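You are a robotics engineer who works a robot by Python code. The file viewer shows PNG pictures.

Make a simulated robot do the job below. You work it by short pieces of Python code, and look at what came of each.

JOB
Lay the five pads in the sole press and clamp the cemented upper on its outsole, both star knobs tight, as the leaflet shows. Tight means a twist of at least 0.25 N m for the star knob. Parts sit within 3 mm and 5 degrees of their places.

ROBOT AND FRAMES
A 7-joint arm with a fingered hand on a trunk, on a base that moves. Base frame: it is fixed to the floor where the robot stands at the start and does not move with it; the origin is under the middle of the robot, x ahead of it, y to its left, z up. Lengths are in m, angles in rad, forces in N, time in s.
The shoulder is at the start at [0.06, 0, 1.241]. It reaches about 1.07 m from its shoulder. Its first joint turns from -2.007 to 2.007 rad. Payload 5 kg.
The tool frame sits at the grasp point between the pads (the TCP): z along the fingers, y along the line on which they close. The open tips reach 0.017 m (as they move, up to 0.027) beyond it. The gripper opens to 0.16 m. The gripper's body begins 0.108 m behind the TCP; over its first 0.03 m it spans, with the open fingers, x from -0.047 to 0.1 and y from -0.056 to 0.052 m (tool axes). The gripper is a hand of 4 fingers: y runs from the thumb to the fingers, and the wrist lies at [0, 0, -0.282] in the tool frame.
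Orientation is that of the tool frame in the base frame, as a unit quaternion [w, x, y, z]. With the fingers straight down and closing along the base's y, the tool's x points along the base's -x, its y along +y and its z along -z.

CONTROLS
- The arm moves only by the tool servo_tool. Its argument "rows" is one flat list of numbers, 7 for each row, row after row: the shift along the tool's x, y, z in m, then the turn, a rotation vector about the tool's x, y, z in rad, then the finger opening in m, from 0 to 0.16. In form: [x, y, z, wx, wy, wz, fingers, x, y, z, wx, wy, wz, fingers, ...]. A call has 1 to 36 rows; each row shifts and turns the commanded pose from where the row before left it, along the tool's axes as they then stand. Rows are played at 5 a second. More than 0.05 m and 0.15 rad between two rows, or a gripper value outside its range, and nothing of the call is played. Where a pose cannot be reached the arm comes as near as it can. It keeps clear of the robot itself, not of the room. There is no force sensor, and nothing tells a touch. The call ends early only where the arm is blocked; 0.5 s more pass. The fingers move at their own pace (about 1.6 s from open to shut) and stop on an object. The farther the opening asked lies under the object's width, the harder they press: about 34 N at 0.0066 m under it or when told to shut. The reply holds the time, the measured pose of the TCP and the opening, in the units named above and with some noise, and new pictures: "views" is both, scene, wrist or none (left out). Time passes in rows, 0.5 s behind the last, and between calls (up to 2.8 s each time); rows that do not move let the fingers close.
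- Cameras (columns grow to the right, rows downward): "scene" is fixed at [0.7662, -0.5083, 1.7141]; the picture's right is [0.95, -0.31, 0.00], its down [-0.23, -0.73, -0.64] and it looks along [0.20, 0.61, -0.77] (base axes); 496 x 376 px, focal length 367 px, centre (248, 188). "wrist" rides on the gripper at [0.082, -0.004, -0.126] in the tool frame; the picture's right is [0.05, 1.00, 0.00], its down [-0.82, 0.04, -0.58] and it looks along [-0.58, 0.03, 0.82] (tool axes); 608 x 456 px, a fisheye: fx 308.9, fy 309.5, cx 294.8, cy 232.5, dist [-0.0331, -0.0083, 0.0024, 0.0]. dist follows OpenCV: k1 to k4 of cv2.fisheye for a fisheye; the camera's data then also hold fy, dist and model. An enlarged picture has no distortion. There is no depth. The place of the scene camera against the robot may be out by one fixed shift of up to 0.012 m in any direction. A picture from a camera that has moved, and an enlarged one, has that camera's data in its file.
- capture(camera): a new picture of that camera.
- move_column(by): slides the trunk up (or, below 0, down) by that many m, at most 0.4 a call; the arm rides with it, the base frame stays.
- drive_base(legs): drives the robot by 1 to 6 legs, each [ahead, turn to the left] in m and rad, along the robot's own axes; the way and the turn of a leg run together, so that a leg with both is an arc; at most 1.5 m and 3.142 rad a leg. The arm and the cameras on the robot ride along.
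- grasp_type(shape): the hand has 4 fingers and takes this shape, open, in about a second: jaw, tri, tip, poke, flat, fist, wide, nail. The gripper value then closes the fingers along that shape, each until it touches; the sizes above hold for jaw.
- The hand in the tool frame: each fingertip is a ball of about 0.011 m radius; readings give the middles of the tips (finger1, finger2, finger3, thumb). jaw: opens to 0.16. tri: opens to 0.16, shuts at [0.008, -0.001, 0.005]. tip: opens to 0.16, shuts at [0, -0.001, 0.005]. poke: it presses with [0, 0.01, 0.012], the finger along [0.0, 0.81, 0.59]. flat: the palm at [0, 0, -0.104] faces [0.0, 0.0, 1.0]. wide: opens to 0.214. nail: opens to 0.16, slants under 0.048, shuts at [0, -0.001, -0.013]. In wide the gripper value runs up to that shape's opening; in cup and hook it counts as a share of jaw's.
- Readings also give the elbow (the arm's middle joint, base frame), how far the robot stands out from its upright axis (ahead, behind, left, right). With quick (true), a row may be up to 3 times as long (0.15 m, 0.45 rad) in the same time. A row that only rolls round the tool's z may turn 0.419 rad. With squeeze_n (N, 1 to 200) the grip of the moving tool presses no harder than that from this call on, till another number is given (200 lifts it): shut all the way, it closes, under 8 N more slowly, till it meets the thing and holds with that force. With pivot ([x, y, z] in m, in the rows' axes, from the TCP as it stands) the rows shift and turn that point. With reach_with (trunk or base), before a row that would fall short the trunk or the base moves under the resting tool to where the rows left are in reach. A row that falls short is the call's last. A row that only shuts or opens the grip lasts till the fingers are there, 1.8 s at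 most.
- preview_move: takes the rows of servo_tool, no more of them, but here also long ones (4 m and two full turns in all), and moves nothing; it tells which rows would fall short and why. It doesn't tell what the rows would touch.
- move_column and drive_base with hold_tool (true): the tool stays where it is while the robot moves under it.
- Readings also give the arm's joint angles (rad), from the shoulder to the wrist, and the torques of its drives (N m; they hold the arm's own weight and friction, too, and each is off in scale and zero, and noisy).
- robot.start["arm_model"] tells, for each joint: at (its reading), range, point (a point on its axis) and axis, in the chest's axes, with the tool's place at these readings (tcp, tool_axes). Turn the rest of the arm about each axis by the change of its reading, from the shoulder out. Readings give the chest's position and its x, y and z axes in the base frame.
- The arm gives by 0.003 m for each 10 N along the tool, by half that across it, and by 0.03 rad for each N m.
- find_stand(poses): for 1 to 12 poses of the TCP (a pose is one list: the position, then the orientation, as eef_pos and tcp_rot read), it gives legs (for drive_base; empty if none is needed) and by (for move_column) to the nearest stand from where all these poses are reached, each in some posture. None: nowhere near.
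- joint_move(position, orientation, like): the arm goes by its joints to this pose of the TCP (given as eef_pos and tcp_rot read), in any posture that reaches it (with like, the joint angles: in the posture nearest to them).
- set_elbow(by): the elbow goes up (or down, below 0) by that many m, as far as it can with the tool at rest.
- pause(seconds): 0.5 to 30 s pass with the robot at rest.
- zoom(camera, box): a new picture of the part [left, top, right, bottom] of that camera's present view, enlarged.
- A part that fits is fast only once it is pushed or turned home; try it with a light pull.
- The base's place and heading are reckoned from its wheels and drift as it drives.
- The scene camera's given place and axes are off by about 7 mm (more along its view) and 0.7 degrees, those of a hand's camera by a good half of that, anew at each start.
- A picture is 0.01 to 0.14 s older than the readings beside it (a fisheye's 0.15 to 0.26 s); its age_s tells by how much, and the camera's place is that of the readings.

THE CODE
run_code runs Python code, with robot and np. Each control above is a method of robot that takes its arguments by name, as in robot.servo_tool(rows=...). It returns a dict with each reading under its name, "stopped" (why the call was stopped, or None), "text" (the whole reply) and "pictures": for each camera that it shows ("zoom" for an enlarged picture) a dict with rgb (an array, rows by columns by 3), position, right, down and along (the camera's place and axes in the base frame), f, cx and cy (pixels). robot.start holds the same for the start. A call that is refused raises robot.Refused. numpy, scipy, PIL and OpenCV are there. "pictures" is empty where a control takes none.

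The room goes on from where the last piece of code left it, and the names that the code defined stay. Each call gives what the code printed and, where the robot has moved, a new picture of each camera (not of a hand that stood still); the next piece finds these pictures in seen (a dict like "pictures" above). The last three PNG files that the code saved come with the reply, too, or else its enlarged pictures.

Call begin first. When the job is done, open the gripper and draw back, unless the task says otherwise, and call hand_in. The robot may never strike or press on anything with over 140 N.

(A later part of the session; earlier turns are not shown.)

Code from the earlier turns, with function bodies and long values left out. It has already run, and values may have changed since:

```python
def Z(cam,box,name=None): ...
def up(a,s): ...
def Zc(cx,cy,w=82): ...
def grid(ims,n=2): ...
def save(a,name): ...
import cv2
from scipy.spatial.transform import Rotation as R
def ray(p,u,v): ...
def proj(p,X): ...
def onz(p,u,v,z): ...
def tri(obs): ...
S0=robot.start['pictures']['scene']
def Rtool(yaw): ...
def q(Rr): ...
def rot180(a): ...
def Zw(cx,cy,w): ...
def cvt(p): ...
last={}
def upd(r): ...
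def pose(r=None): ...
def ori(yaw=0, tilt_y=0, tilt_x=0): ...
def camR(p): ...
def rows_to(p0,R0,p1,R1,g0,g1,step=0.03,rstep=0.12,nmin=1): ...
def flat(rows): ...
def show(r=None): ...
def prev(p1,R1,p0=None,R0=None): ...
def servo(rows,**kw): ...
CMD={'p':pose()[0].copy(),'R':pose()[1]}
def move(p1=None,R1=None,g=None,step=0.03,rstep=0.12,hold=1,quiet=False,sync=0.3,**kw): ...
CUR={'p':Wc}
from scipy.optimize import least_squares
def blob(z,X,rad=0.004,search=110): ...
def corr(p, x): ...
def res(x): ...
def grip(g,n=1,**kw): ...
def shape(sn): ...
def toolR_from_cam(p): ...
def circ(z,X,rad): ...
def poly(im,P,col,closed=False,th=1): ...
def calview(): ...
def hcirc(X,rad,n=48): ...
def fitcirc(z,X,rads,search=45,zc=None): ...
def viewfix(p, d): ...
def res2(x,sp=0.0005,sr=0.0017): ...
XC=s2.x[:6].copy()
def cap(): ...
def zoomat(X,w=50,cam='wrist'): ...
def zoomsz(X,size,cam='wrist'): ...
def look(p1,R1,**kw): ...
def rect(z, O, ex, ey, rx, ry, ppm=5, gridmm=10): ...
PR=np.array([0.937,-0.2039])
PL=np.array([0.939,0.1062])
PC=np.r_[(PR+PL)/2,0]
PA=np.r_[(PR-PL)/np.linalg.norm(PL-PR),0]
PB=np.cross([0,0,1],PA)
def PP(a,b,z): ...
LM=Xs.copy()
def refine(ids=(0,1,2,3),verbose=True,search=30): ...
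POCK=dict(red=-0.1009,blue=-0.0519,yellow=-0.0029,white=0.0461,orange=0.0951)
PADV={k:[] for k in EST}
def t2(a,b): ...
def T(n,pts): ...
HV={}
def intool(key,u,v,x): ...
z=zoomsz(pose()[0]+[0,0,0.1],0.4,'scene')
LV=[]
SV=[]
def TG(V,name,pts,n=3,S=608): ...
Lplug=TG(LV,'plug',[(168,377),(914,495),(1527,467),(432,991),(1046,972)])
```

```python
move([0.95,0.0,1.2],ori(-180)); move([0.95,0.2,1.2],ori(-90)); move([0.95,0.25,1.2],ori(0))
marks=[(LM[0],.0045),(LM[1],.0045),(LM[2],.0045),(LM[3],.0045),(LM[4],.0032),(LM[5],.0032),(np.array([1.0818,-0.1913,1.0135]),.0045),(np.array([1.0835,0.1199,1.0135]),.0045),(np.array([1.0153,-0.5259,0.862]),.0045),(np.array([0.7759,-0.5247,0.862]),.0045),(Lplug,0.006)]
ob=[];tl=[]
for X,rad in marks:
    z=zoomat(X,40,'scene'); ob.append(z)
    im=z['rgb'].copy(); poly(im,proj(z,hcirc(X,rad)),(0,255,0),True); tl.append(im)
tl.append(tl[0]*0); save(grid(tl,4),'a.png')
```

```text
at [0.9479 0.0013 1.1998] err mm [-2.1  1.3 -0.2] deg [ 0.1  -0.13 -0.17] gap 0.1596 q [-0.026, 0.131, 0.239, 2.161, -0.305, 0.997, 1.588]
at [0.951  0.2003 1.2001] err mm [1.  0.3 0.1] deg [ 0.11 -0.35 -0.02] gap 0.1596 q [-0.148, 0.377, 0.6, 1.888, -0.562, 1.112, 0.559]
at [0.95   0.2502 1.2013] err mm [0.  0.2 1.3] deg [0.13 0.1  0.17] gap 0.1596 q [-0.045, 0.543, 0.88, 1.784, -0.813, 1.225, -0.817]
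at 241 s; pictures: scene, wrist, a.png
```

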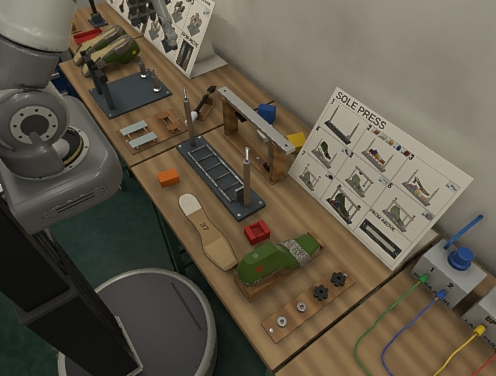

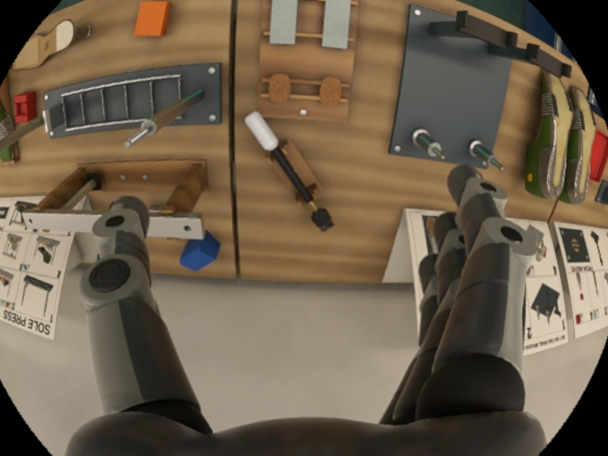

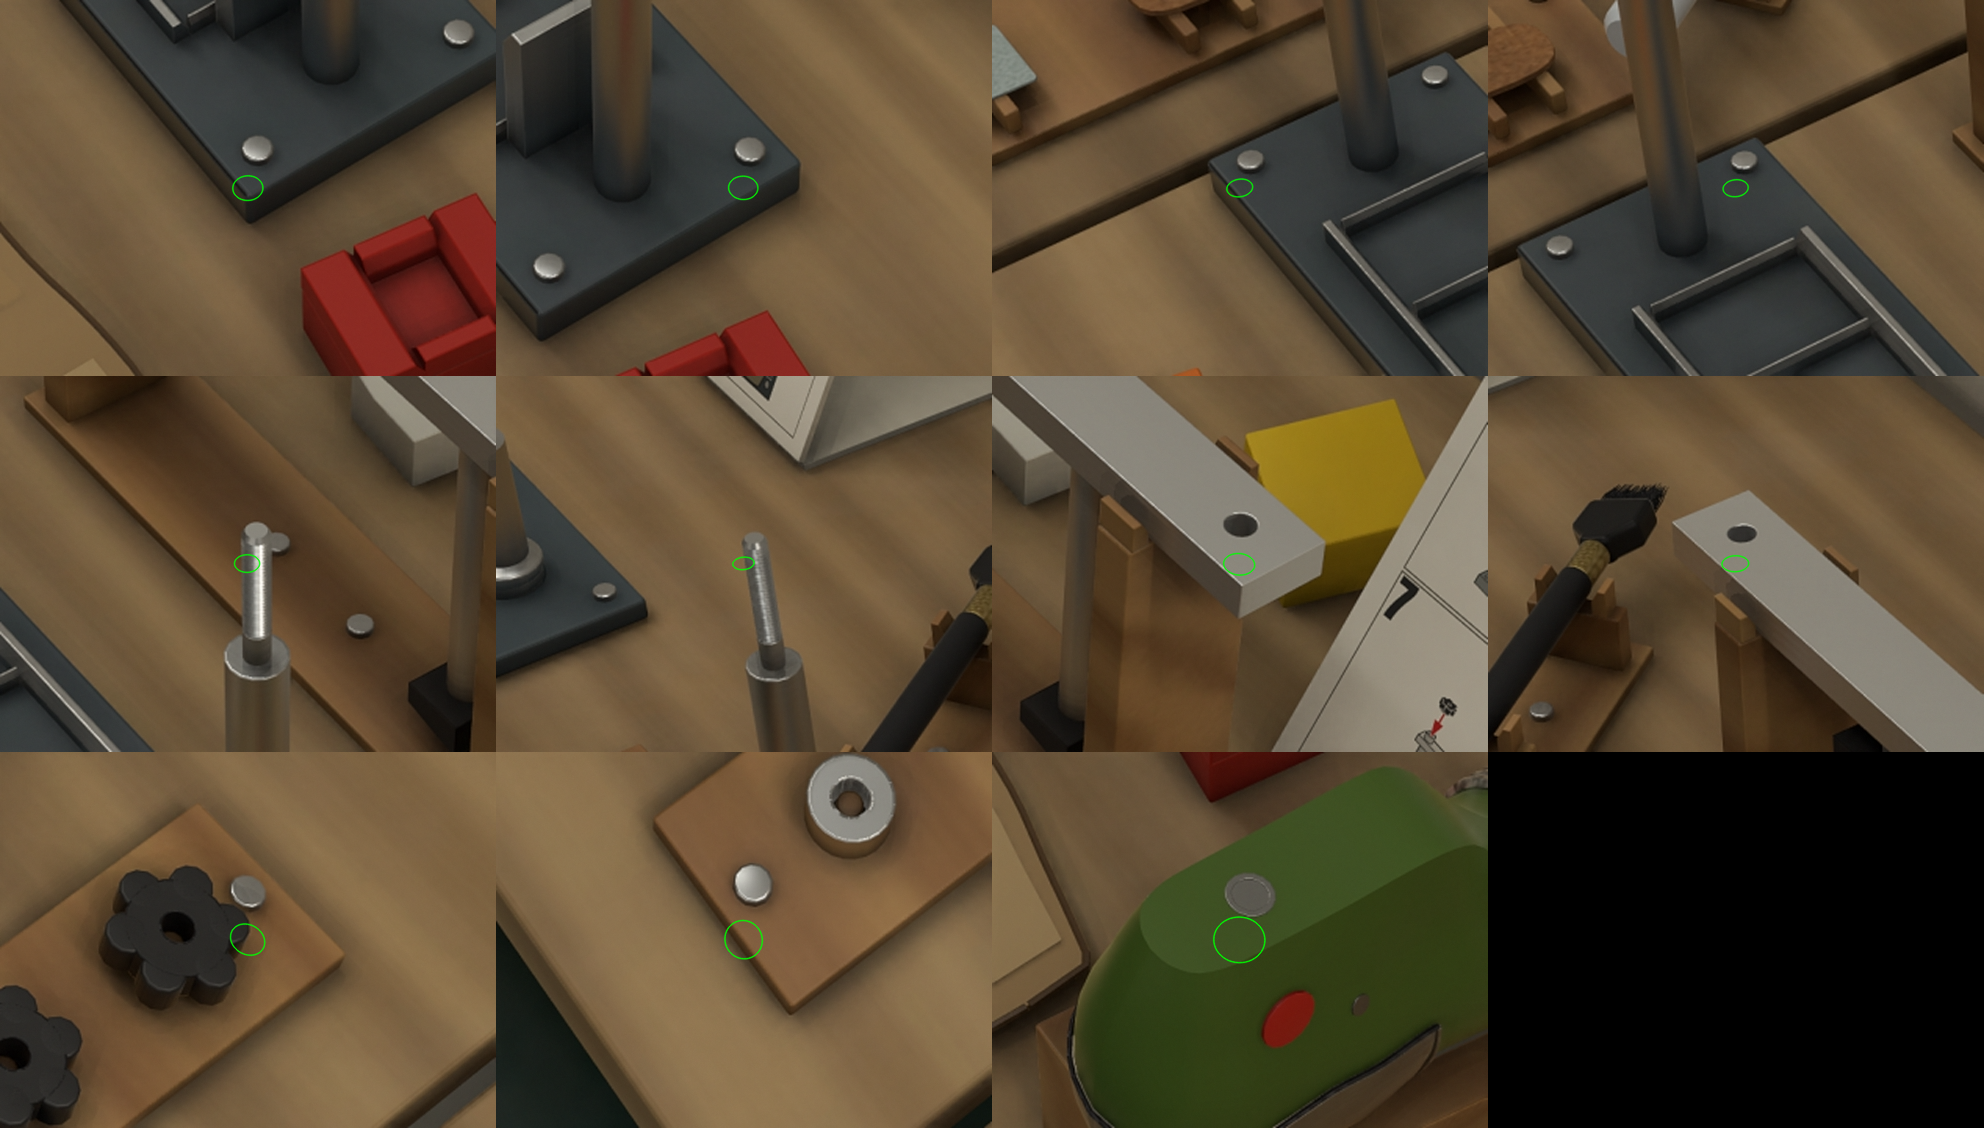

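```python
pts=[(257,148),(749,149),(1250,160),(1744,160),(256,530),(753,539),(1240,524),(1742,533),(247,890),(752,884),(1249,894)]
uv=[(p[0]-496*(i%4),p[1]-376*(i//4)) for i,p in enumerate(pts)]
def f(x):
    out=[]
    for i,((X,rad),z,c) in enumerate(zip(marks,ob,uv)):
        o,d=ray(corr(z,x),*c); e=X-o; out+=list((e-d*(e@d))/(0.0002 if i<6 else 0.0006))
    return np.array(out)
s3=least_squares(f,np.zeros(6),x_scale=0.001); XS=s3.x
print(XS[:3]*1000,np.degrees(XS[3:])); print((f(XS).reshape(-1,3)*np.array([.2]*6+[.6]*5)[:,None]).round(2))
SC=corr(cvt(S0),XS)
def zoomat(X,w=50,cam='wrist'):
    ref=CUR['p'] if cam=='wrist' else SC
    u,v=proj(ref,X)[0]
    W,H=(608,456) if cam=='wrist' else (496,376)
    box=[max(0,u-w/2),max(0,v-w/2),min(W,u+w/2),min(H,v+w/2)]
    return corr(cvt(Z(cam,box)),XC if cam=='wrist' else XS)
obc=[corr(z,XS) for z in ob]
def onplane(z,u,v,P0,n):
    o,d=ray(z,u,v); return o+d*((np.array(P0)-o)@n)/(d@n)
def toP(X): X=np.array(X)-PC; return np.array([X@PA,X@PB,X[2]])
def onaxis(z,u,v,xy):
    o,d=ray(z,u,v); t=((np.array(xy)-o[:2])@d[:2])/(d[:2]@d[:2]); return o+d*t
print('shoulder R',onaxis(obc[4],257,657-376,PR),'L',onaxis(obc[5],773-496,663-376,PL))
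print('thread start R',onaxis(obc[4],257,632-376,PR))
print('post foot',onaxis(obc[1],622-496,178,PR))
print('post radius',32/obc[4]['f']*((np.r_[PR,1.055]-SC['position'])@SC['along']))
print('stop top',toP(onplane(obc[1],520-496,43,PP(0,-0.02,0),PB)),toP(onplane(obc[1],511-496,33,PP(0,-0.02,0),PB)),'stop foot',toP(onplane(obc[1],528-496,157,PP(0,-0.02,0),PB)))
print('plate corner top',toP(onz(obc[0],249,206,0.8665)),'bottom',onaxis(obc[0],250,223,onz(obc[0],249,206,0.8665)[:2]))
print('bar corner top',onz(obc[6],1242-992,586-376,1.0135),'bottom',onaxis(obc[6],1240-992,617-376,onz(obc[6],1242-992,586-376,1.0135)[:2]))
print('stand corner',onz(obc[4],25,400-376,0.856))
for i,(u,v) in [(6,(1101-992,500-376)),(6,(1131-992,532-376)),(7,(1715-1488,600-376)),(7,(1742-1488,622-376))]: print('ear',onz(obc[i],u,v,1.010))
```

```text
[ -2.3397   3.8099 -11.4929] [-0.385   0.0059  0.2088]
[[-0.11 -0.27 -0.21]
 [ 0.04 -0.32 -0.17]
 [ 0.14  0.1   0.16]
 [-0.01  0.08  0.07]
 [-0.24  0.25  0.06]
 [ 0.07  0.12  0.2 ]
 [-0.41 -1.36 -1.34]
 [-0.96 -0.3  -1.07]
 [ 0.29  0.73  0.32]
 [ 1.31  0.81  0.51]
 [ 0.74  0.51  0.48]]
shoulder R [ 0.9373 -0.2041  1.0513] L [0.939  0.1062 1.0519]
thread start R [ 0.9373 -0.2041  1.0608]
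post foot [ 0.9372 -0.204   0.8673]
post radius 0.008559306611771624
stop top [ 0.1316 -0.02    0.9242] [ 0.1268 -0.02    0.9242] stop foot [ 0.1334 -0.02    0.8702]
plate corner top [ 0.1848 -0.051   0.8665] bottom [ 0.8859 -0.2334  0.8575]
bar corner top [ 1.0671 -0.2092  1.0135] bottom [ 1.0674 -0.2095  1.0009]
stand corner [1.0539 0.1062 0.856 ]
ear [ 1.0589 -0.1539  1.01  ]
ear [ 1.0575 -0.1699  1.01  ]
ear [1.0597 0.0997 1.01  ]
ear [1.0604 0.0844 1.01  ]
at 241 s; pictures: none, as the robot has not moved
```

```python
ZT=0.852; ZP=0.867
def Rz(deg): return R.from_euler('z',deg,degrees=True)
PYAW=np.degrees(np.arctan2(PA[1],PA[0])); RP=Rz(PYAW)
ENV={}
def box(name,lo,hi,Rr=None,O=None):
    lo=np.array(lo,float);hi=np.array(hi,float); Rr=Rr or R.identity(); O=np.zeros(3) if O is None else np.array(O,float)
    ENV[name]=('b',O+Rr.apply((lo+hi)/2),Rr,(hi-lo)/2)
def cyl(name,xy,r,z0,z1): ENV[name]=('c',np.array(xy),r,z0,z1)
def sdf(e,P):
    if e[0]=='b':
        q_=np.abs(e[2].inv().apply(P-e[1]))-e[3]
    else:
        q_=np.stack([np.linalg.norm(P[:,:2]-e[1],axis=1)-e[2],np.abs(P[:,2]-(e[3]+e[4])/2)-(e[4]-e[3])/2],1)
    return np.linalg.norm(np.maximum(q_,0),axis=1)+np.minimum(q_.max(1),0)
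box('table',[0.74,-1.5,0.7],[1.327,1.5,ZT]); box('wall',[1.335,-2,0],[1.6,2,2.5])
box('plate',[-.191,-.051,ZT],[.185,.051,ZP],RP,PC)
box('rail+',[-.127,.031,ZP],[.121,.036,.876],RP,PC); box('rail-',[-.127,-.036,ZP],[.121,-.031,.876],RP,PC)
box('stop',[.124,-.02,ZP],[.132,.02,.925],RP,PC)
for n,xy in (('R',PR),('L',PL)): cyl('post'+n,xy,.009,ZP,1.052); cyl('thr'+n,xy,.004,1.05,1.0985)
box('standbase',[1.052,-.177,ZT],[1.115,.107,.857])
box('upR',[1.056,-.172,ZT],[1.109,-.152,1.012]); box('upL',[1.058,.083,ZT],[1.11,.102,1.012])
box('bar',[1.066,-.211,1.001],[1.1,.14,1.0135]); cyl('rod',[1.082,-.13],.007,.87,1.0); box('rodfoot',[1.064,-.143,.857],[1.1,-.117,.885]); box('heelblk',[1.064,0.0,.97],[1.102,.055,1.0])
box('leaflet',[0,-.43,-.004],[.31,0,.004],R.from_euler('y',-62,degrees=True),[1.122,-.171,.854]); box('leafbase',[1.12,-.6,ZT],[1.313,-.171,.856]); box('leafback',[1.285,-.6,ZT],[1.313,-.22,1.05])
box('last1',[.775,-.437,ZT],[.89,-.373,.96]); box('last1t',[.78,-.427,.96],[.885,-.383,.995]); box('last2',[.89,-.44,ZT],[.93,-.37,.94]); box('last3',[.93,-.447,ZT],[1.03,-.365,.9])
box('sole1',[.765,-.16,ZT],[.822,-.092,.917]); box('sole2',[.768,-.21,ZT],[.822,-.16,.897]); box('sole3',[.757,-.34,ZT],[.832,-.21,.875])
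box('other',[0.76,0.19,ZT],[1.2,0.45,0.92])
PROF=dict(orange=[(-.022,.0225),(.022,.0275)],white=[(-.022,.026),(0,.022),(.022,.023)],yellow=[(-.022,.0455),(.022,.028)],blue=[(-.022,.0565),(-.016,.064),(.022,.048)],red=[(-.022,.030),(.022,.030)])
PAD=dict(orange=[np.array([0.8043,0.0294,ZT]),-100.9],white=[np.array([1.1757,0.0078,ZT]),-96.1],yellow=[np.array([1.2211,-0.0938,ZT]),-107.1],blue=[np.array([1.2335,0.0855,ZT]),37.2],red=[np.array([0.9053,-0.2958,ZT]),-98.6])
def padenv(n): box(n,[-.022,-.0285,0],[.022,.0285,max(h for a,h in PROF[n])],Rz(PAD[n][1]),PAD[n][0])
for n in PAD: padenv(n)
def hand(g,sn='jaw'):
    S=[]
    def caps(a,b,r0,r1,tag):
        for t in np.linspace(0,1,5): S.append((np.array(a)*(1-t)+np.array(b)*t,r0*(1-t)+r1*t,tag))
    gs=[0,.03,.057,.075,.16]
    for i,x in enumerate((.03,0,-.03)):
        idle=(sn in('tip','nail') and i!=1) or (sn=='tri' and i==2)
        if idle: pip,dip,tip=(.082,-.064),(.107,-.034),(.124,-.013)
        else: pip=(np.interp(g,gs,[.05,.06,.066,.068,.073]),-.054); dip=(np.interp(g,gs,[.031,.044,.056,.063,.088]),-.012); tip=(g/2+.011,.006)
        t='f%d'%(i+1)
        caps((x,.038,-.105),(x,*pip),.014,.015,t); caps((x,*pip),(x,*dip),.015,.013,t); caps((x,*dip),(x,*tip),.013,.011,t+'tip')
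    pip=(0,-np.interp(g,gs,[.054,.062,.068,.069,.07]),-.053); dip=(0,-np.interp(g,gs,[.027,.039,.05,.056,.087]),-.017)
    caps((0,-.035,-.11),pip,.017,.018,'th'); caps(pip,dip,.018,.015,'th'); caps(dip,(0,-g/2-.0125,.004),.015,.0125,'thtip')
    for x in np.linspace(-.037,.037,6):
        for y in np.linspace(-.045,.042,6):
            for z in (-.115,-.135,-.16): S.append((np.array([x,y,z]),.011,'palm'))
    for y in (-.012,.012):
        for z in (-.145,-.168): S.append((np.array([-.058,y,z]),.008,'box'))
    for x in (.06,.075,.092):
        for y in (-.016,-.004,.008):
            for z in (-.116,-.135,-.15): S.append((np.array([x,y,z]),.009,'cam'))
    for z,r in ((-.19,.04),(-.22,.045),(-.25,.055),(-.282,.07)): S.append((np.array([0,0,z]),r,'wrist'))
    return np.array([s[0] for s in S]),np.array([s[1] for s in S]),[s[2] for s in S]
def clear(p,Rr,g,sn='jaw',skip=(),n=4,pr=True):
    P,r_,tags=hand(g,sn); P=np.array(p)+Rr.apply(P); out=[]
    for name,e in ENV.items():
        if name in skip: continue
        d=sdf(e,P)-r_; j=d.argmin(); out.append((round(d[j]*1000,1),name,tags[j]))
    out.sort()
    if pr: print([(float(a),b,c) for a,b,c in out[:n]])
    return out
def clearpath(pts,g,sn='jaw',skip=(),n=4):
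    best={}
    for (p0,R0),(p1,R1) in zip(pts[:-1],pts[1:]):
        p0=np.array(p0);p1=np.array(p1); rv=(R0.inv()*R1).as_rotvec()
        m=int(max(np.linalg.norm(p1-p0)/0.006,np.linalg.norm(rv)/0.05))+2
        for t in np.linspace(0,1,m):
            for d,name,tag in clear(p0+(p1-p0)*t,R0*R.from_rotvec(rv*t),g,sn,skip,pr=False):
                if name not in best or d<best[name][0]: best[name]=(float(d),name,tag)
    o=sorted(best.values())[:n]; print(o); return o
def gpose(O,yaw,camside,tilt,h,da=0):
    # pad at O with toe direction yaw; ball centres at height h
    Rr=ori(yaw if camside=='heel' else yaw-180,tilt)
    return np.array(O)+Rz(yaw).apply([da,0,h])-Rr.apply([0,0,.005]),Rr
def up_(pr,dz,du=0,dv=0): return (pr[0]+[du,dv,dz],pr[1])
for n,cs,tilt,h in [('orange','heel',-12,.019),('white','heel',0,.017),('yellow','heel',0,.026),('yellow','heel',-12,.026),('blue','toe',0,.04),('blue','heel',0,.04),('red','toe',5,.024)]:
    a=gpose(*PAD[n],cs,tilt,h); print(n,cs,tilt,'pick'); clearpath([up_(a,.25),a],.075,skip=[n])
    b=gpose(PP(POCK[n],0,ZP+.003),PYAW,cs,tilt,h); print('   place'); clearpath([up_(b,.25),b],.066,skip=[n])
```

```text
orange heel -12 pick
[(0.8, 'table', 'f1tip'), (8.0, 'plate', 'f1'), (17.7, 'rail-', 'f1'), (53.4, 'postL', 'f1')]
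   place
[(-1.1, 'rail+', 'f1tip'), (3.8, 'plate', 'f1tip'), (4.4, 'rail-', 'thtip'), (13.0, 'stop', 'f3tip')]
white heel 0 pick
[(-12.9, 'heelblk', 'th'), (-10.9, 'bar', 'th'), (4.5, 'standbase', 'thtip'), (5.0, 'table', 'f1tip')]
   place
[(1.8, 'rail+', 'f3tip'), (2.8, 'rail-', 'thtip'), (8.0, 'plate', 'f1tip'), (23.0, 'table', 'f1tip')]
yellow heel 0 pick
[(10.2, 'leaflet', 'box'), (14.0, 'table', 'f1tip'), (25.1, 'wall', 'f1'), (29.2, 'leafbase', 'f3tip')]
   place
[(9.6, 'rail+', 'f3tip'), (10.5, 'rail-', 'thtip'), (17.0, 'plate', 'f1tip'), (32.0, 'table', 'f1tip')]
yellow heel -12 pick
[(7.8, 'table', 'f1tip'), (21.1, 'leaflet', 'f3'), (21.7, 'wall', 'f1'), (33.1, 'leafbase', 'f3tip')]
   place
[(4.1, 'rail+', 'f1tip'), (10.5, 'rail-', 'thtip'), (10.8, 'plate', 'f1tip'), (12.2, 'postL', 'cam')]
blue toe 0 pick
[(14.4, 'wall', 'cam'), (24.1, 'white', 'f3tip'), (28.0, 'table', 'f1tip'), (38.9, 'other', 'th')]
   place
[(23.0, 'rail-', 'f2tip'), (23.8, 'rail+', 'thtip'), (30.6, 'postL', 'box'), (31.0, 'plate', 'f1tip')]
blue heel 0 pick
[(25.8, 'other', 'f3'), (28.0, 'table', 'f1tip'), (31.5, 'wall', 'wrist'), (45.9, 'heelblk', 'cam')]
   place
[(-6.2, 'postL', 'cam'), (-1.2, 'thrL', 'cam'), (23.0, 'rail+', 'f3tip'), (23.8, 'rail-', 'thtip')]
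red toe 5 pick
[(3.6, 'last1t', 'cam'), (6.0, 'sole3', 'f1tip'), (6.4, 'postR', 'box'), (9.4, 'table', 'f3tip')]
   place
[(-11.2, 'postL', 'palm'), (-8.7, 'thrL', 'wrist'), (5.9, 'rail-', 'f3tip'), (8.7, 'rail+', 'thtip')]
at 241 s; pictures: none, as the robot has not moved
```

```python
HW=0.0285
def pad_edges(n):
    pr=PROF[n]; ring=[(pr[0][0],0)]+pr+[(pr[-1][0],0)]; E=[]; m=len(ring)
    nor=[]
    for i in range(m):
        (a0,h0),(a1,h1)=ring[i],ring[(i+1)%m]; v=np.array([-(h1-h0),0,a1-a0]); nor.append(v/np.linalg.norm(v))
    for i in range(m):
        (a0,h0),(a1,h1)=ring[i],ring[(i+1)%m]
        E.append((np.array([a0,-HW,h0]),np.array([a0,HW,h0]),nor[i-1],nor[i]))
        for sg in (-1,1): E.append((np.array([a0,sg*HW,h0]),np.array([a1,sg*HW,h1]),nor[i],np.array([0,sg,0.])))
    return E
def samples(E,O,Rr,cam,ds=0.002,sil_only=False):
    Pp=[];Tt=[]
    for a,b,n1,n2 in E:
        view=Rr.inv().apply(cam-(O+Rr.apply((a+b)/2))); view/=np.linalg.norm(view)
        v1,v2=n1@view>0.03,n2@view>0.03
        if not(v1 or v2): continue
        if v1 and v2 and (sil_only or n1@n2>0.8): continue
        L=np.linalg.norm(b-a); k=int(L/ds)
        for t in (np.arange(k)+.5)/max(k,1):
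            if min(t,1-t)*L>0.0015: Pp.append(a+(b-a)*t); Tt.append((b-a)/L)
    return np.array(Pp),np.array(Tt)
def occluded(Pw,cam,g=None,margin=0.002):
    if g is None: return np.zeros(len(Pw),bool)
    tp,Rt=pose(); H,r_,tags=hand(g,last['shape']); H=tp+Rt.apply(H)
    ok=np.array([t[:2] in('f1','f2','f3','th') for t in tags]); H=H[ok]; r_=r_[ok]
    d=Pw-cam; L=np.linalg.norm(d,axis=1); d=d/L[:,None]
    t=(H-cam)@d.T; dist=np.sqrt(np.maximum(((H-cam)**2).sum(1)[:,None]-t**2,0))
    return ((dist<(r_[:,None]+margin))&(t<L[None]+0.004)).any(0)
def edgefit(zs,E,O,Rr,dof=(0,1,2,5),g=None,search=(0.004,0.002,0.001,0.0006),prior=None,draw=True,thr=6,mask=None):
    O=np.array(O,float); ims=[cv2.GaussianBlur(z['rgb'].astype(np.float32),(0,0),1.0) for z in zs]
    O0,R0=O.copy(),Rr
    prior=np.array(prior if prior is not None else [.003]*3+[.05]*3)
    for sr in search:
        M=[]
        for z,im in zip(zs,ims):
            Pp,Tt=samples(E,O,Rr,z['position']); Pw=O+Rr.apply(Pp)
            keep=~occluded(Pw,z['position'],g if 'wr' in z or z['rgb'].shape[0]==608 else None)
            if mask is not None: keep&=mask(Pp)
            uv=proj(z,Pw); t2_=proj(z,Pw+Rr.apply(Tt)*0.001)-uv; t2_/=np.linalg.norm(t2_,axis=1)[:,None]; N=np.stack([-t2_[:,1],t2_[:,0]],1)
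            ppm=z['f']/((O-z['position'])@z['along']); rr=max(3,int(sr*ppm)); ss=np.arange(-rr-1,rr+1.5,0.5)
            H,W=im.shape[:2]; keep&=(uv[:,0]>rr+4)&(uv[:,0]<W-rr-4)&(uv[:,1]>rr+4)&(uv[:,1]<H-rr-4)
            prof=0
            for off in (-2,0,2):
                Q=(uv+off*t2_)[:,None,:]+N[:,None,:]*ss[None,:,None]-0.5
                prof=prof+cv2.remap(im,Q[...,0].astype(np.float32),Q[...,1].astype(np.float32),cv2.INTER_LINEAR)/3
            gr=np.linalg.norm(prof[:,4:]-prof[:,:-4],axis=2); s_=ss[2:-2]
            j=(gr*(1-0.3*np.abs(s_)/rr)).argmax(1); gm=gr[np.arange(len(j)),j]; keep&=gm>thr
            M.append((z,Pp[keep],(uv+N*s_[j][:,None])[keep],N[keep],ppm))
        def mk(x):
            d=np.zeros(6); d[list(dof)]=x; return O+d[:3],R.from_rotvec(d[3:])*Rr
        def f(x):
            o,r_=mk(x); out=[((proj(z,o+r_.apply(Pp))-uv)*N).sum(1)/ppm/0.0002 for z,Pp,uv,N,ppm in M if len(Pp)]
            return np.r_[np.concatenate(out),np.r_[o-O0,(r_*R0.inv()).as_rotvec()]/prior]
        s=least_squares(f,np.zeros(len(dof)),loss='cauchy',f_scale=max(1,sr/0.0002/4),x_scale=0.001); O,Rr=mk(s.x)
    e=np.abs(s.fun[:-6])*0.2
    out=[]
    if draw:
        for z,Pp,uv,N,ppm in M:
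            im=np.clip(255*(z['rgb']/255.)**0.75,0,255).astype(np.uint8)
            Pa,_=samples(E,O,Rr,z['position'],ds=0.001)
            for u,v in proj(z,O+Rr.apply(Pa)): cv2.circle(im,(int(u),int(v)),0,(0,255,0),-1)
            for u,v in uv: cv2.circle(im,(int(u),int(v)),1,(255,0,255),-1)
            out.append(im)
    print('fit',O,'ypr',Rr.as_euler('ZYX',degrees=True).round(2),'n',len(e),'median mm',np.median(e).round(2),'inl',(e<0.3).mean().round(2))
    return O,Rr,out
for tl_ in (-7,-9):
    b=gpose(PP(POCK['orange'],0,ZP+.003),PYAW,'heel',tl_,.019); clearpath([up_(b,.25),b],.066,skip=['orange','plate','table'],n=6)
a=gpose(*PAD['orange'],'heel',-9,.019)
move([0.9,0.1,1.2],ori(-50)); move(a[0]+[0,0,0.3],a[1],g=0.08)
print(prev(*a).split('\n')[0])
clearpath([up_(a,.3),a],.08,skip=['orange'])
look(*up_(a,.04))
z=zoomsz(PAD['orange'][0]+[0,0,.015],0.1)
O,Rr,ims=edgefit([z],pad_edges('orange'),PAD['orange'][0],Rz(PAD['orange'][1]),g=0.08)
zs_=zoomsz(PAD['orange'][0]+[0,0,.015],0.1,'scene')
O2,Rr2,ims2=edgefit(PADV['orange']+[z],pad_edges('orange'),PAD['orange'][0],Rz(PAD['orange'][1]))
save(up(ims[0],1.6),'a.png')
```

```text
[(0.6, 'rail+', 'f1tip'), (4.4, 'rail-', 'thtip'), (6.9, 'postR', 'box'), (11.9, 'thrR', 'box'), (13.0, 'stop', 'f3tip'), (36.8, 'upR', 'f3')]
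[(-0.2, 'rail+', 'f1tip'), (4.4, 'rail-', 'thtip'), (11.8, 'postR', 'box'), (13.0, 'stop', 'f3tip'), (16.8, 'thrR', 'box'), (36.7, 'upR', 'f3')]
at [0.8984 0.1002 1.1991] err mm [-1.6  0.2 -0.9] deg [ 0.13  0.19 -0.27] gap 0.1596 q [0.269, 0.154, 0.843, 2.185, -0.414, 1.004, -0.304]
at [0.805  0.0315 1.1758] err mm [ 0.6  1.3 -0.1] deg [-0.13 -0.08 -0.18] gap 0.0758 q [0.227, -0.07, 0.803, 2.452, -0.353, 0.99, 0.555]
every row is in reach
[(2.3, 'table', 'f1tip'), (8.3, 'plate', 'f1'), (16.8, 'rail-', 'f1'), (55.3, 'postL', 'f1')]
at [0.8058 0.0299 0.9175] err mm [ 1.3 -0.3  1.6] deg [-0.12 -0.06 -0.02] gap 0.0788 q [-0.384, 0.756, 0.197, 2.436, -1.403, 0.304, 1.976]
fit [0.8048 0.0299 0.8509] ypr [-100.76    0.      0.  ] n 136 median mm 0.0 inl 0.99
fit [0.8046 0.0296 0.8508] ypr [-100.54    0.      0.  ] n 573 median mm 0.33 inl 0.5
at 249 s; pictures: scene, wrist, a.png
```

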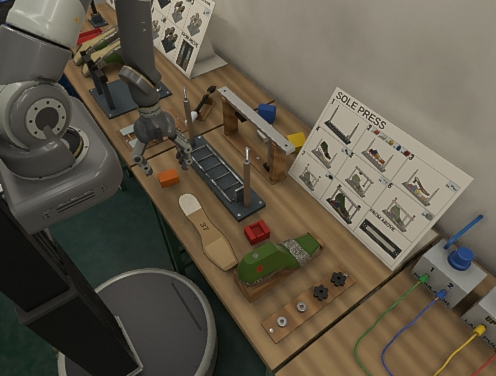

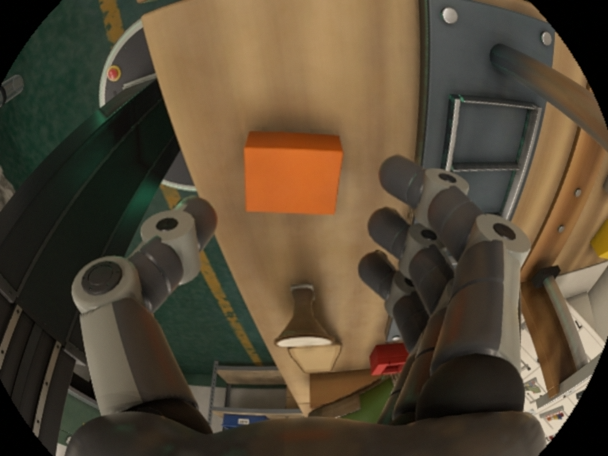

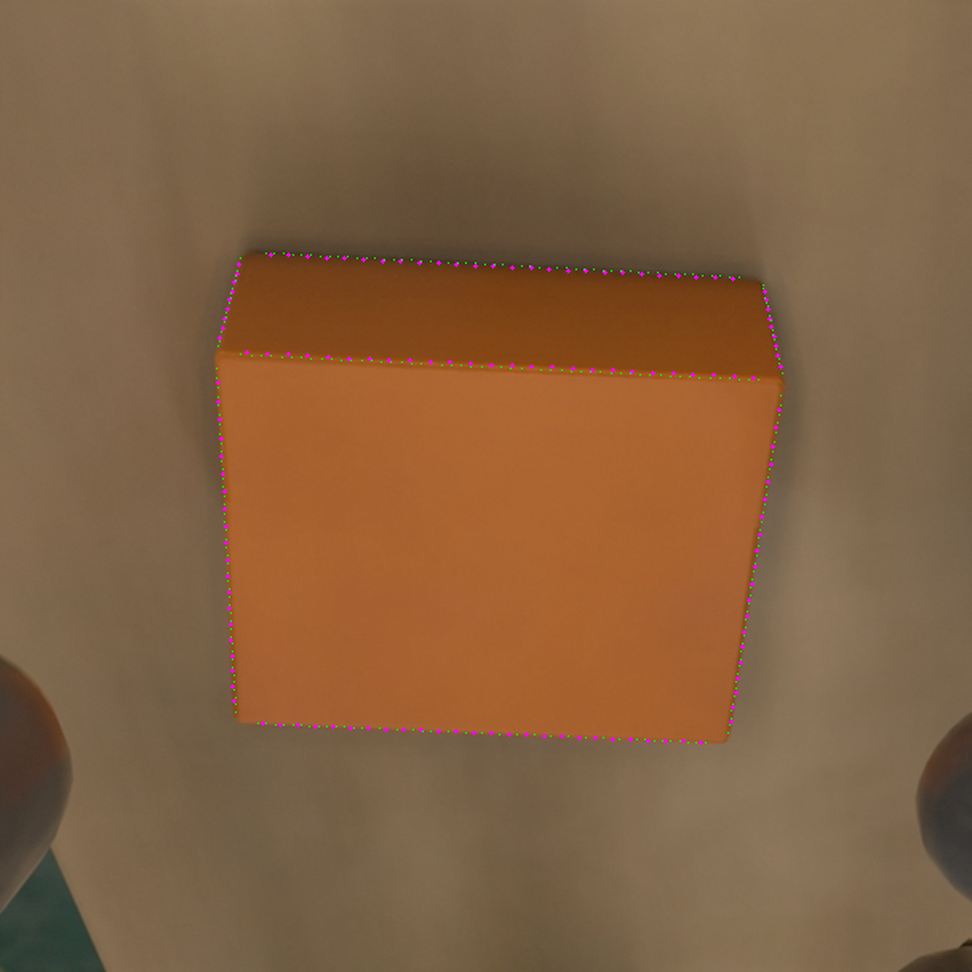

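```python
ZT=0.851
def settle(p1,R1,tol=0.0006,rtol=0.25,n=5,quiet=False,**kw):
    p1=np.array(p1,float)
    for i in range(n):
        p,Rr=pose(); e=p-p1; er=(Rr*R1.inv()).as_rotvec()
        if np.linalg.norm(e)<tol and np.degrees(np.linalg.norm(er))<rtol: break
        CMD['p']=p1+0.7*e; CMD['R']=R.from_rotvec(0.7*er)*R1
        move(p1,R1,sync=0,quiet=True,hold=2,**kw)
    CMD['p']=p1.copy(); CMD['R']=R1
    p,Rr=pose()
    if not quiet: print('settled',i,'err mm',((p-p1)*1000).round(1),'deg',np.degrees((Rr*R1.inv()).as_rotvec()).round(2))
def hstate(): print('gap',last['finger_gap'],'tips',last['fingertips'],'tq',last['joint torques'])
PAD['orange']=[np.array([O[0],O[1],ZT]),Rr.as_euler('ZYX',degrees=True)[0]]
a=gpose(*PAD['orange'],'heel',-9,.019)
move(*up_(a,.012),g=0.07,step=0.01); settle(*up_(a,.012)); move(*a,step=0.005); settle(*a)
for g in (0.064,0.059,0.054):
    grip(g); upd(robot.pause(seconds=0.5)); hstate()
cap(); z=zoomsz(PAD['orange'][0]+[0,0,.015],0.11)
O,Rr,ims=edgefit([z],pad_edges('orange'),PAD['orange'][0],Rz(PAD['orange'][1]),g=0.057)
save(up(ims[0],1.5),'a.png')
```

```text
at [0.806  0.0284 0.8874] err mm [ 1.1 -2.3  0.5] deg [-0.12 -0.06 -0.16] gap 0.0688 q [-0.483, 0.843, 0.098, 2.402, -1.592, 0.222, 2.225]
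settled 4 err mm [ 0.5 -0.4 -0.5] deg [ 0.15 -0.29  0.02]
at [0.8055 0.0317 0.875 ] err mm [0.6 1.1 0.1] deg [ 0.15 -0.29  0.02] gap 0.0696 q [-0.497, 0.883, 0.086, 2.384, -1.74, 0.211, 2.382]
settled 4 err mm [-0.2  0.7  0.3] deg [ 0.15 -0.29  0.02]
gap 0.0641 tips [[0.0292, 0.0414, 0.0063], [-0.0003, 0.0415, 0.0062], [-0.0301, 0.0427, 0.0059], [-0.0002, -0.0453, 0.0036]] tq [0.01, -24.34, 1.11, -0.67, -0.13, 0.13, -0.16]
gap 0.0596 tips [[0.0302, 0.0392, 0.0065], [0.0002, 0.0412, 0.0067], [-0.0304, 0.0397, 0.0062], [0.0004, -0.0432, 0.0051]] tq [0.03, -24.63, 1.13, -0.45, -0.09, 0.08, -0.16]
gap 0.0546 tips [[0.0297, 0.0375, 0.0055], [-0.0005, 0.0369, 0.0055], [-0.0302, 0.0373, 0.0074], [0.0003, -0.0421, 0.0052]] tq [-0.17, -23.68, 0.55, -0.7, -0.06, -0.06, -0.17]
fit [0.8032 0.0297 0.8518] ypr [-101.91    0.      0.  ] n 128 median mm 0.11 inl 0.73
at 263 s; pictures: scene, wrist, a.png
```

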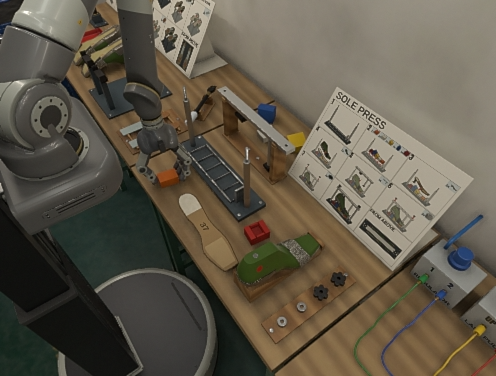

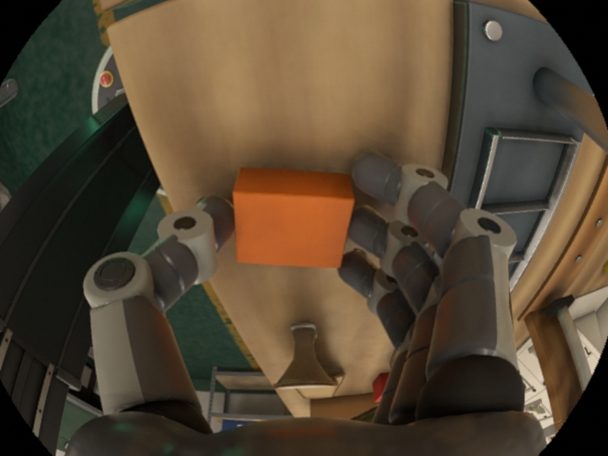

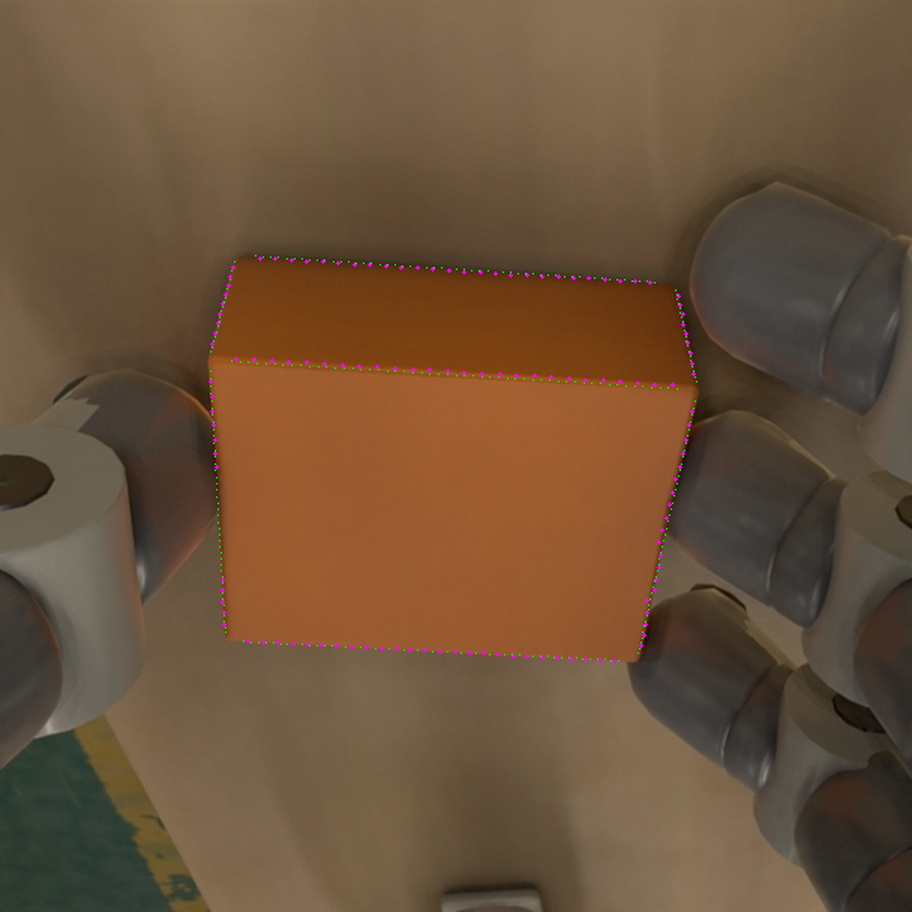

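```python
def toolpose():
    p=cvt(robot.capture(camera='wrist')['pictures']['wrist']); CUR['p']=corr(p,XC)
    return pose()[0],toolR_from_cam(p)
def inhand(n,Oin,Rin,name='a.png',g=0.057):
    upd(robot.pause(seconds=0.5)); tp,Rt=toolpose()
    O=tp+Rt.apply(Oin); Rr=Rt*Rin
    z=zoomsz(O+Rr.apply([0,0,max(h for a,h in PROF[n])/2]),0.11)
    O,Rr,ims=edgefit([z],pad_edges(n),O,Rr,dof=range(6),g=g)
    if name: save(up(ims[0],1.5),name)
    Oin2,Rin2=Rt.inv().apply(O-tp),Rt.inv()*Rr
    print('in hand',Oin2*1000,'moved mm',((Oin2-Oin)*1000).round(1),'deg',np.degrees((Rin2*Rin.inv()).as_rotvec()).round(2))
    return Oin2,Rin2
tp,Rt=toolpose(); Oin,Rin=Rt.inv().apply(O-tp),Rt.inv()*Rr; print(Oin)
move(a[0]+[0,0,0.008],step=0.004); move(a[0]+[0,0,0.04],step=0.01)
Oin,Rin=inhand('orange',Oin,Rin); hstate()
```

```text
[ 0.0025 -0.0022  0.0246]
at [0.8053 0.0301 0.8817] err mm [ 0.4 -0.6 -1.2] deg [ 0.02  0.16 -0.01] gap 0.054 q [-0.504, 0.853, 0.077, 2.393, -1.576, 0.197, 2.225]
at [0.8063 0.0318 0.9127] err mm [ 1.3  1.1 -2.2] deg [ 0.01  0.11 -0.01] gap 0.0536 q [-0.403, 0.759, 0.178, 2.431, -1.377, 0.284, 1.96]
fit [0.8041 0.0305 0.8909] ypr [-101.93    0.64   -0.74] n 131 median mm 0.01 inl 0.95
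in hand [ 1.4832 -1.8996 21.5745] moved mm [-1.   0.3 -3. ] deg [ 0.37  0.81 -0.05]
gap 0.0536 tips [[0.0297, 0.0375, 0.0055], [0.0004, 0.0377, 0.0053], [-0.0302, 0.0373, 0.0074], [0.0004, -0.04, 0.0048]] tq [-0.57, -23.41, 1.08, -1.81, -0.15, 0.15, -0.12]
at 266 s; pictures: scene, wrist, a.png
```

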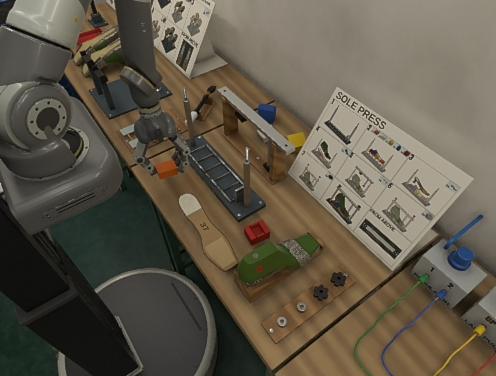

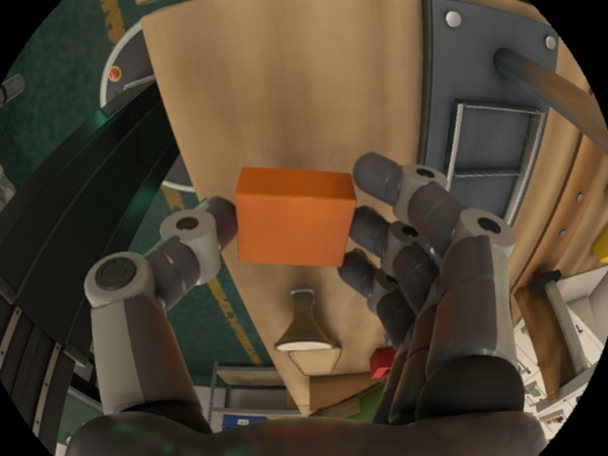

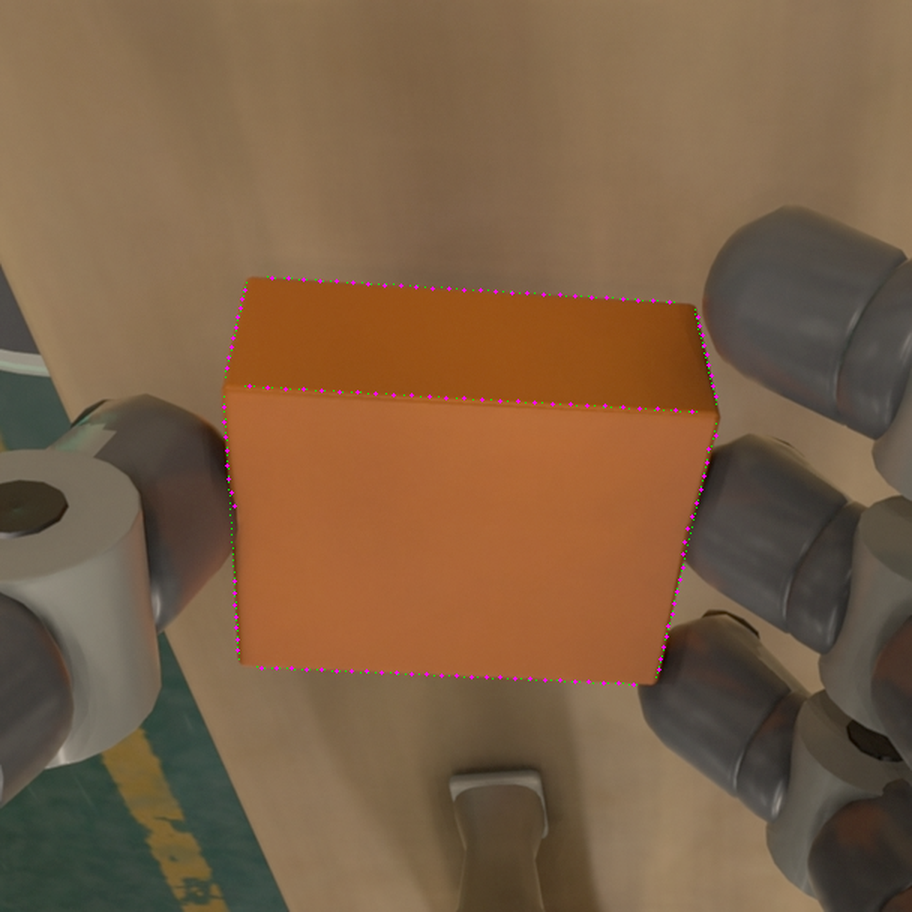

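```python
offs=[]
for i in range(3):
    upd(robot.pause(seconds=0.5)); p=cvt(robot.capture(camera='wrist')['pictures']['wrist']); offs.append(toolR_from_cam(p).inv().apply(p['position']-pose()[0]))
print(np.array(offs)*1000); CAMOFF=np.mean(offs,0)
def toolpose():
    p=cvt(robot.capture(camera='wrist')['pictures']['wrist']); CUR['p']=corr(p,XC); Rt=toolR_from_cam(p)
    return p['position']-Rt.apply(CAMOFF),Rt
def tool_for(Ow,Rw,Oin,Rin):
    Rt=Rw*Rin.inv(); return np.array(Ow)-Rt.apply(Oin),Rt
def both(n,Oin,Rin,name='a.png',g=0.057,scene=True,dof=range(6),E=None,size=0.11):
    upd(robot.pause(seconds=0.5)); tp,Rt=toolpose()
    O=tp+Rt.apply(Oin); Rr=Rt*Rin; c=O+Rr.apply([0,0,max(h for a,h in PROF[n])/2])
    zs=[zoomsz(c,size)]
    if scene: zs.append(zoomsz(c,size*0.8,'scene')); zs[-1]['wr']=1
    O,Rr,ims=edgefit(zs,E or pad_edges(n),O,Rr,dof=dof,g=g,search=(0.003,0.0015,0.001))
    save(np.hstack([cv2.resize(im,(int(im.shape[1]*800/im.shape[0]),800),interpolation=cv2.INTER_CUBIC) for im in ims]),name)
    Oin2,Rin2=Rt.inv().apply(O-tp),Rt.inv()*Rr
    print('in hand',Oin2*1000,'moved mm',((Oin2-Oin)*1000).round(1),'deg',np.degrees((Rin2*Rin.inv()).as_rotvec()).round(2))
    print('press frame mm',toP(O)*1000,'ypr',(RP.inv()*Rr).as_euler('ZYX',degrees=True).round(2))
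    return Oin2,Rin2
del ENV['orange']
Oin=Oin+[0.0004,0,0.001]
b=tool_for(PP(POCK['orange'],0,ZP+0.014),RP,Oin,Rin)
path=[(CMD['p'],CMD['R']),(np.array([0.83,-0.02,0.97]),b[1]),(np.array([0.91,-0.07,0.97]),b[1]),(b[0]+[0,0.02,0.05],b[1]),up_(b,0.02),b]
clearpath(path,0.057,n=6)
for pp in path[1:]: move(*pp,step=0.02)
settle(*b)
Oin,Rin=both('orange',Oin,Rin)
```

```text
[[  81.389    -6.2557 -128.3253]
 [  81.4014   -6.3425 -128.3273]
 [  81.5002   -6.3304 -128.3423]]
[(6.6, 'rail+', 'f1tip'), (10.8, 'stop', 'f3tip'), (11.1, 'rail-', 'thtip'), (13.9, 'postR', 'box'), (15.0, 'plate', 'f1tip'), (18.5, 'thrR', 'box')]
at [ 0.8296 -0.0204  0.9706] err mm [-0.4 -0.4  0.6] deg [ 0.18  0.31 -0.02] gap 0.053 q [-0.161, 0.572, 0.269, 2.515, -1.262, 0.372, 1.438]
at [ 0.9118 -0.0691  0.9711] err mm [1.8 0.9 1.1] deg [ 0.06  0.07 -0.16] gap 0.0545 q [0.066, 0.63, 0.295, 2.34, -1.145, 0.459, 1.04]
at [ 0.9398 -0.1218  0.9551] err mm [0.7 0.3 1.5] deg [ 0.06  0.07 -0.16] gap 0.0532 q [0.178, 0.691, 0.264, 2.272, -1.185, 0.442, 0.939]
at [ 0.9404 -0.1429  0.9258] err mm [ 1.3 -0.9  2.2] deg [ 0.06  0.07 -0.16] gap 0.0538 q [0.148, 0.761, 0.171, 2.25, -1.264, 0.356, 1.023]
at [ 0.9379 -0.1433  0.9043] err mm [-1.2 -1.3  0.7] deg [-0.1   0.1  -0.16] gap 0.0538 q [0.089, 0.817, 0.106, 2.231, -1.319, 0.297, 1.126]
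settled 4 err mm [-0.1 -0.7  0.1] deg [ 0.04 -0.09 -0.14]
fit [ 0.9381 -0.1443  0.8794] ypr [-90.57   1.05  -0.62] n 216 median mm 0.08 inl 0.69
in hand [ 1.7514 -2.5332 21.7339] moved mm [-0.1 -0.6 -0.8] deg [ 0.48  1.04 -0.13]
press frame mm [ 95.3999   0.6988 879.4498] ypr [-0.2   1.05 -0.62]
at 279 s; pictures: scene, wrist, a.png
```

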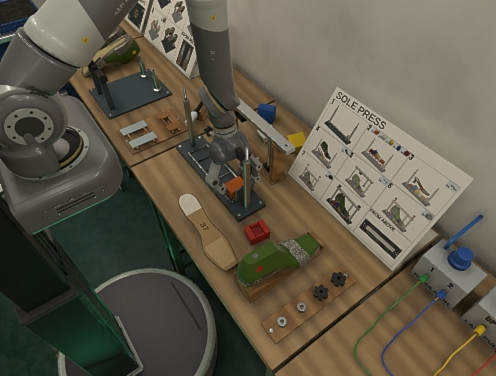

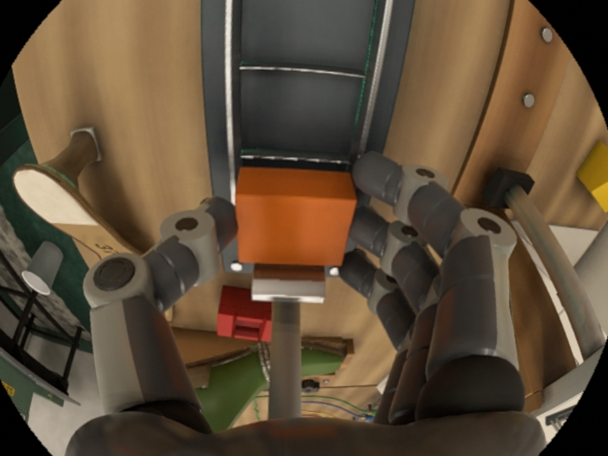

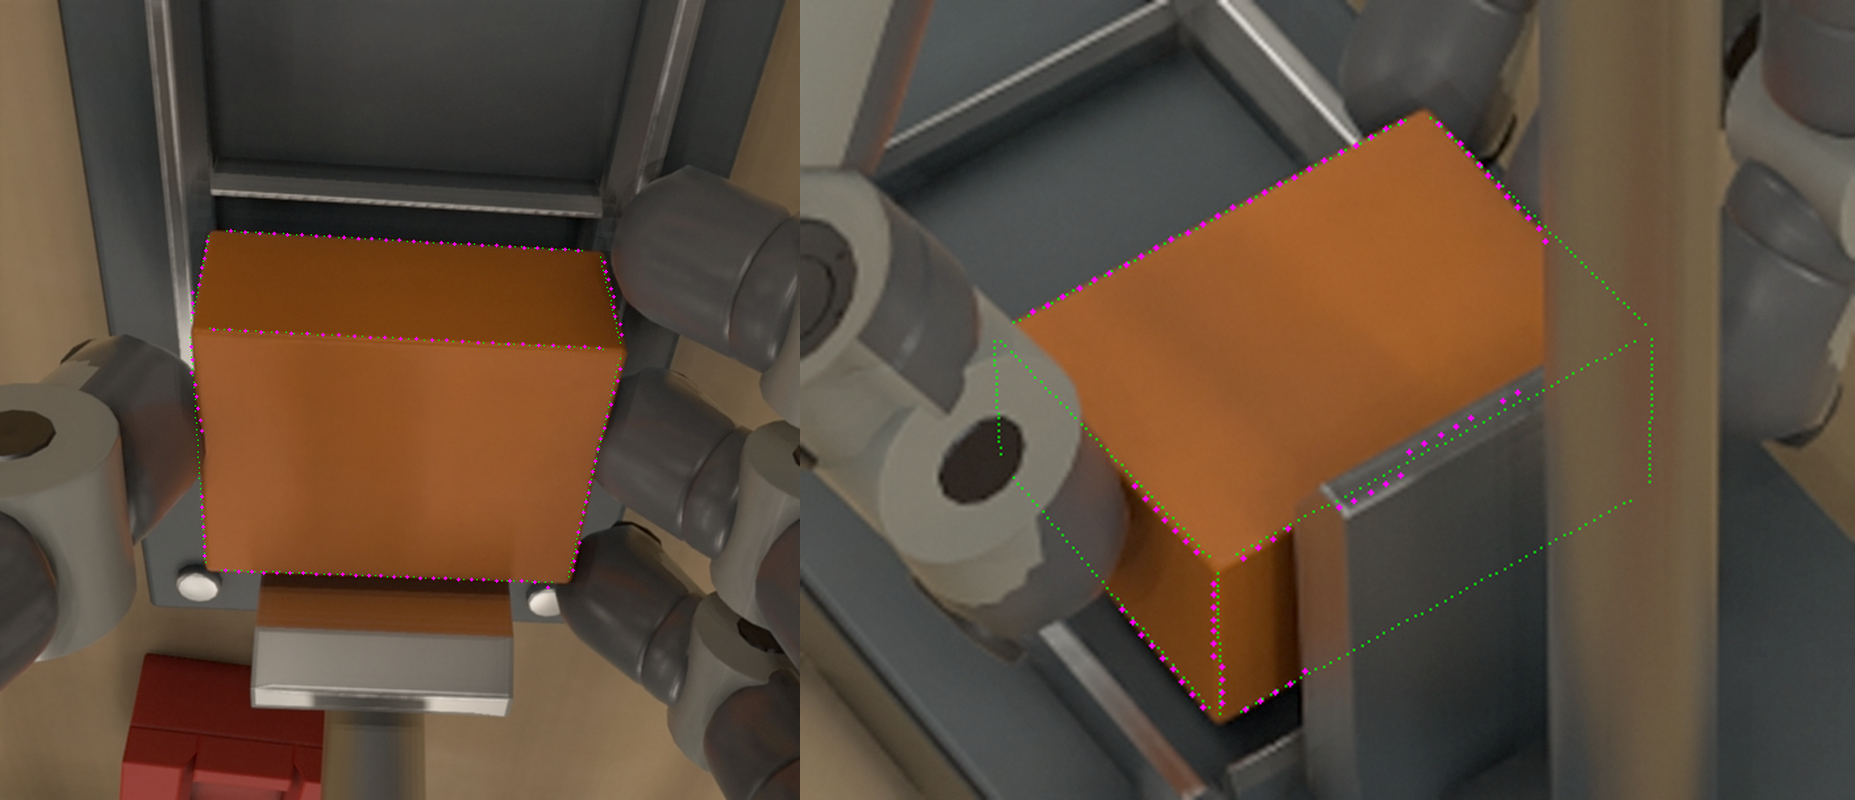

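```python
move(CMD['p']+[-0.0005,0.0003,-0.008],step=0.002,sync=0)
Oin,Rin=both('orange',Oin,Rin,'b.png'); hstate()
grip(0.058); upd(robot.pause(seconds=0.5)); grip(0.068); upd(robot.pause(seconds=0.5))
move(CMD['p']+[0,0.004,0.03],step=0.01)
def checkpad(n,name='a.png',g=0.07,scene=True):
    upd(robot.pause(seconds=0.5)); cap(); O=PP(POCK[n],0,ZP); c=O+[0,0,0.015]
    zs=[zoomsz(c,0.11)]
    if scene: zs.append(zoomsz(c,0.09,'scene')); zs[-1]['wr']=1
    O,Rr,ims=edgefit(zs,pad_edges(n),O,RP,dof=range(6),g=g,search=(0.003,0.0015,0.001),mask=lambda P:P[:,2]>0.012)
    save(np.hstack([cv2.resize(im,(int(im.shape[1]*800/im.shape[0]),800),interpolation=cv2.INTER_CUBIC) for im in ims]),name)
    print(n,'off mm',((toP(O)-[POCK[n],0,ZP])*1000).round(2),'ypr',(RP.inv()*Rr).as_euler('ZYX',degrees=True).round(2))
checkpad('orange')
```

```text
at [ 0.9384 -0.142   0.8954] err mm [-0.2 -0.3 -0.2] deg [ 0.26 -0.17  0.28] gap 0.0543 q [0.056, 0.836, 0.072, 2.225, -1.353, 0.26, 1.18]
fit [ 0.9367 -0.1433  0.8699] ypr [-89.72   1.75  -0.29] n 206 median mm 0.1 inl 0.8
in hand [ 2.1823 -2.6279 22.0932] moved mm [ 0.4 -0.1  0.4] deg [-0.06  0.42 -0.15]
press frame mm [ 94.4117  -0.6715 869.9419] ypr [ 0.65  1.75 -0.29]
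gap 0.0531 tips [[0.0297, 0.0375, 0.0055], [0.0001, 0.0369, 0.0077], [-0.0302, 0.0373, 0.0074], [0.0, -0.0399, 0.0047]] tq [0.48, -25.72, -0.26, -3.21, -0.14, 0.29, -0.15]
at [ 0.9383 -0.1382  0.9263] err mm [-0.3 -0.5  0.7] deg [ 0.03 -0.04  0.43] gap 0.0681 q [0.127, 0.761, 0.162, 2.253, -1.255, 0.349, 1.025]
fit [ 0.9374 -0.1437  0.8663] ypr [-89.6   -1.17   0.97] n 159 median mm 0.15 inl 0.62
orange off mm [-0.25  0.01 -0.69] ypr [ 0.77 -1.17  0.97]
at 285 s; pictures: scene, wrist, b.png, a.png
```

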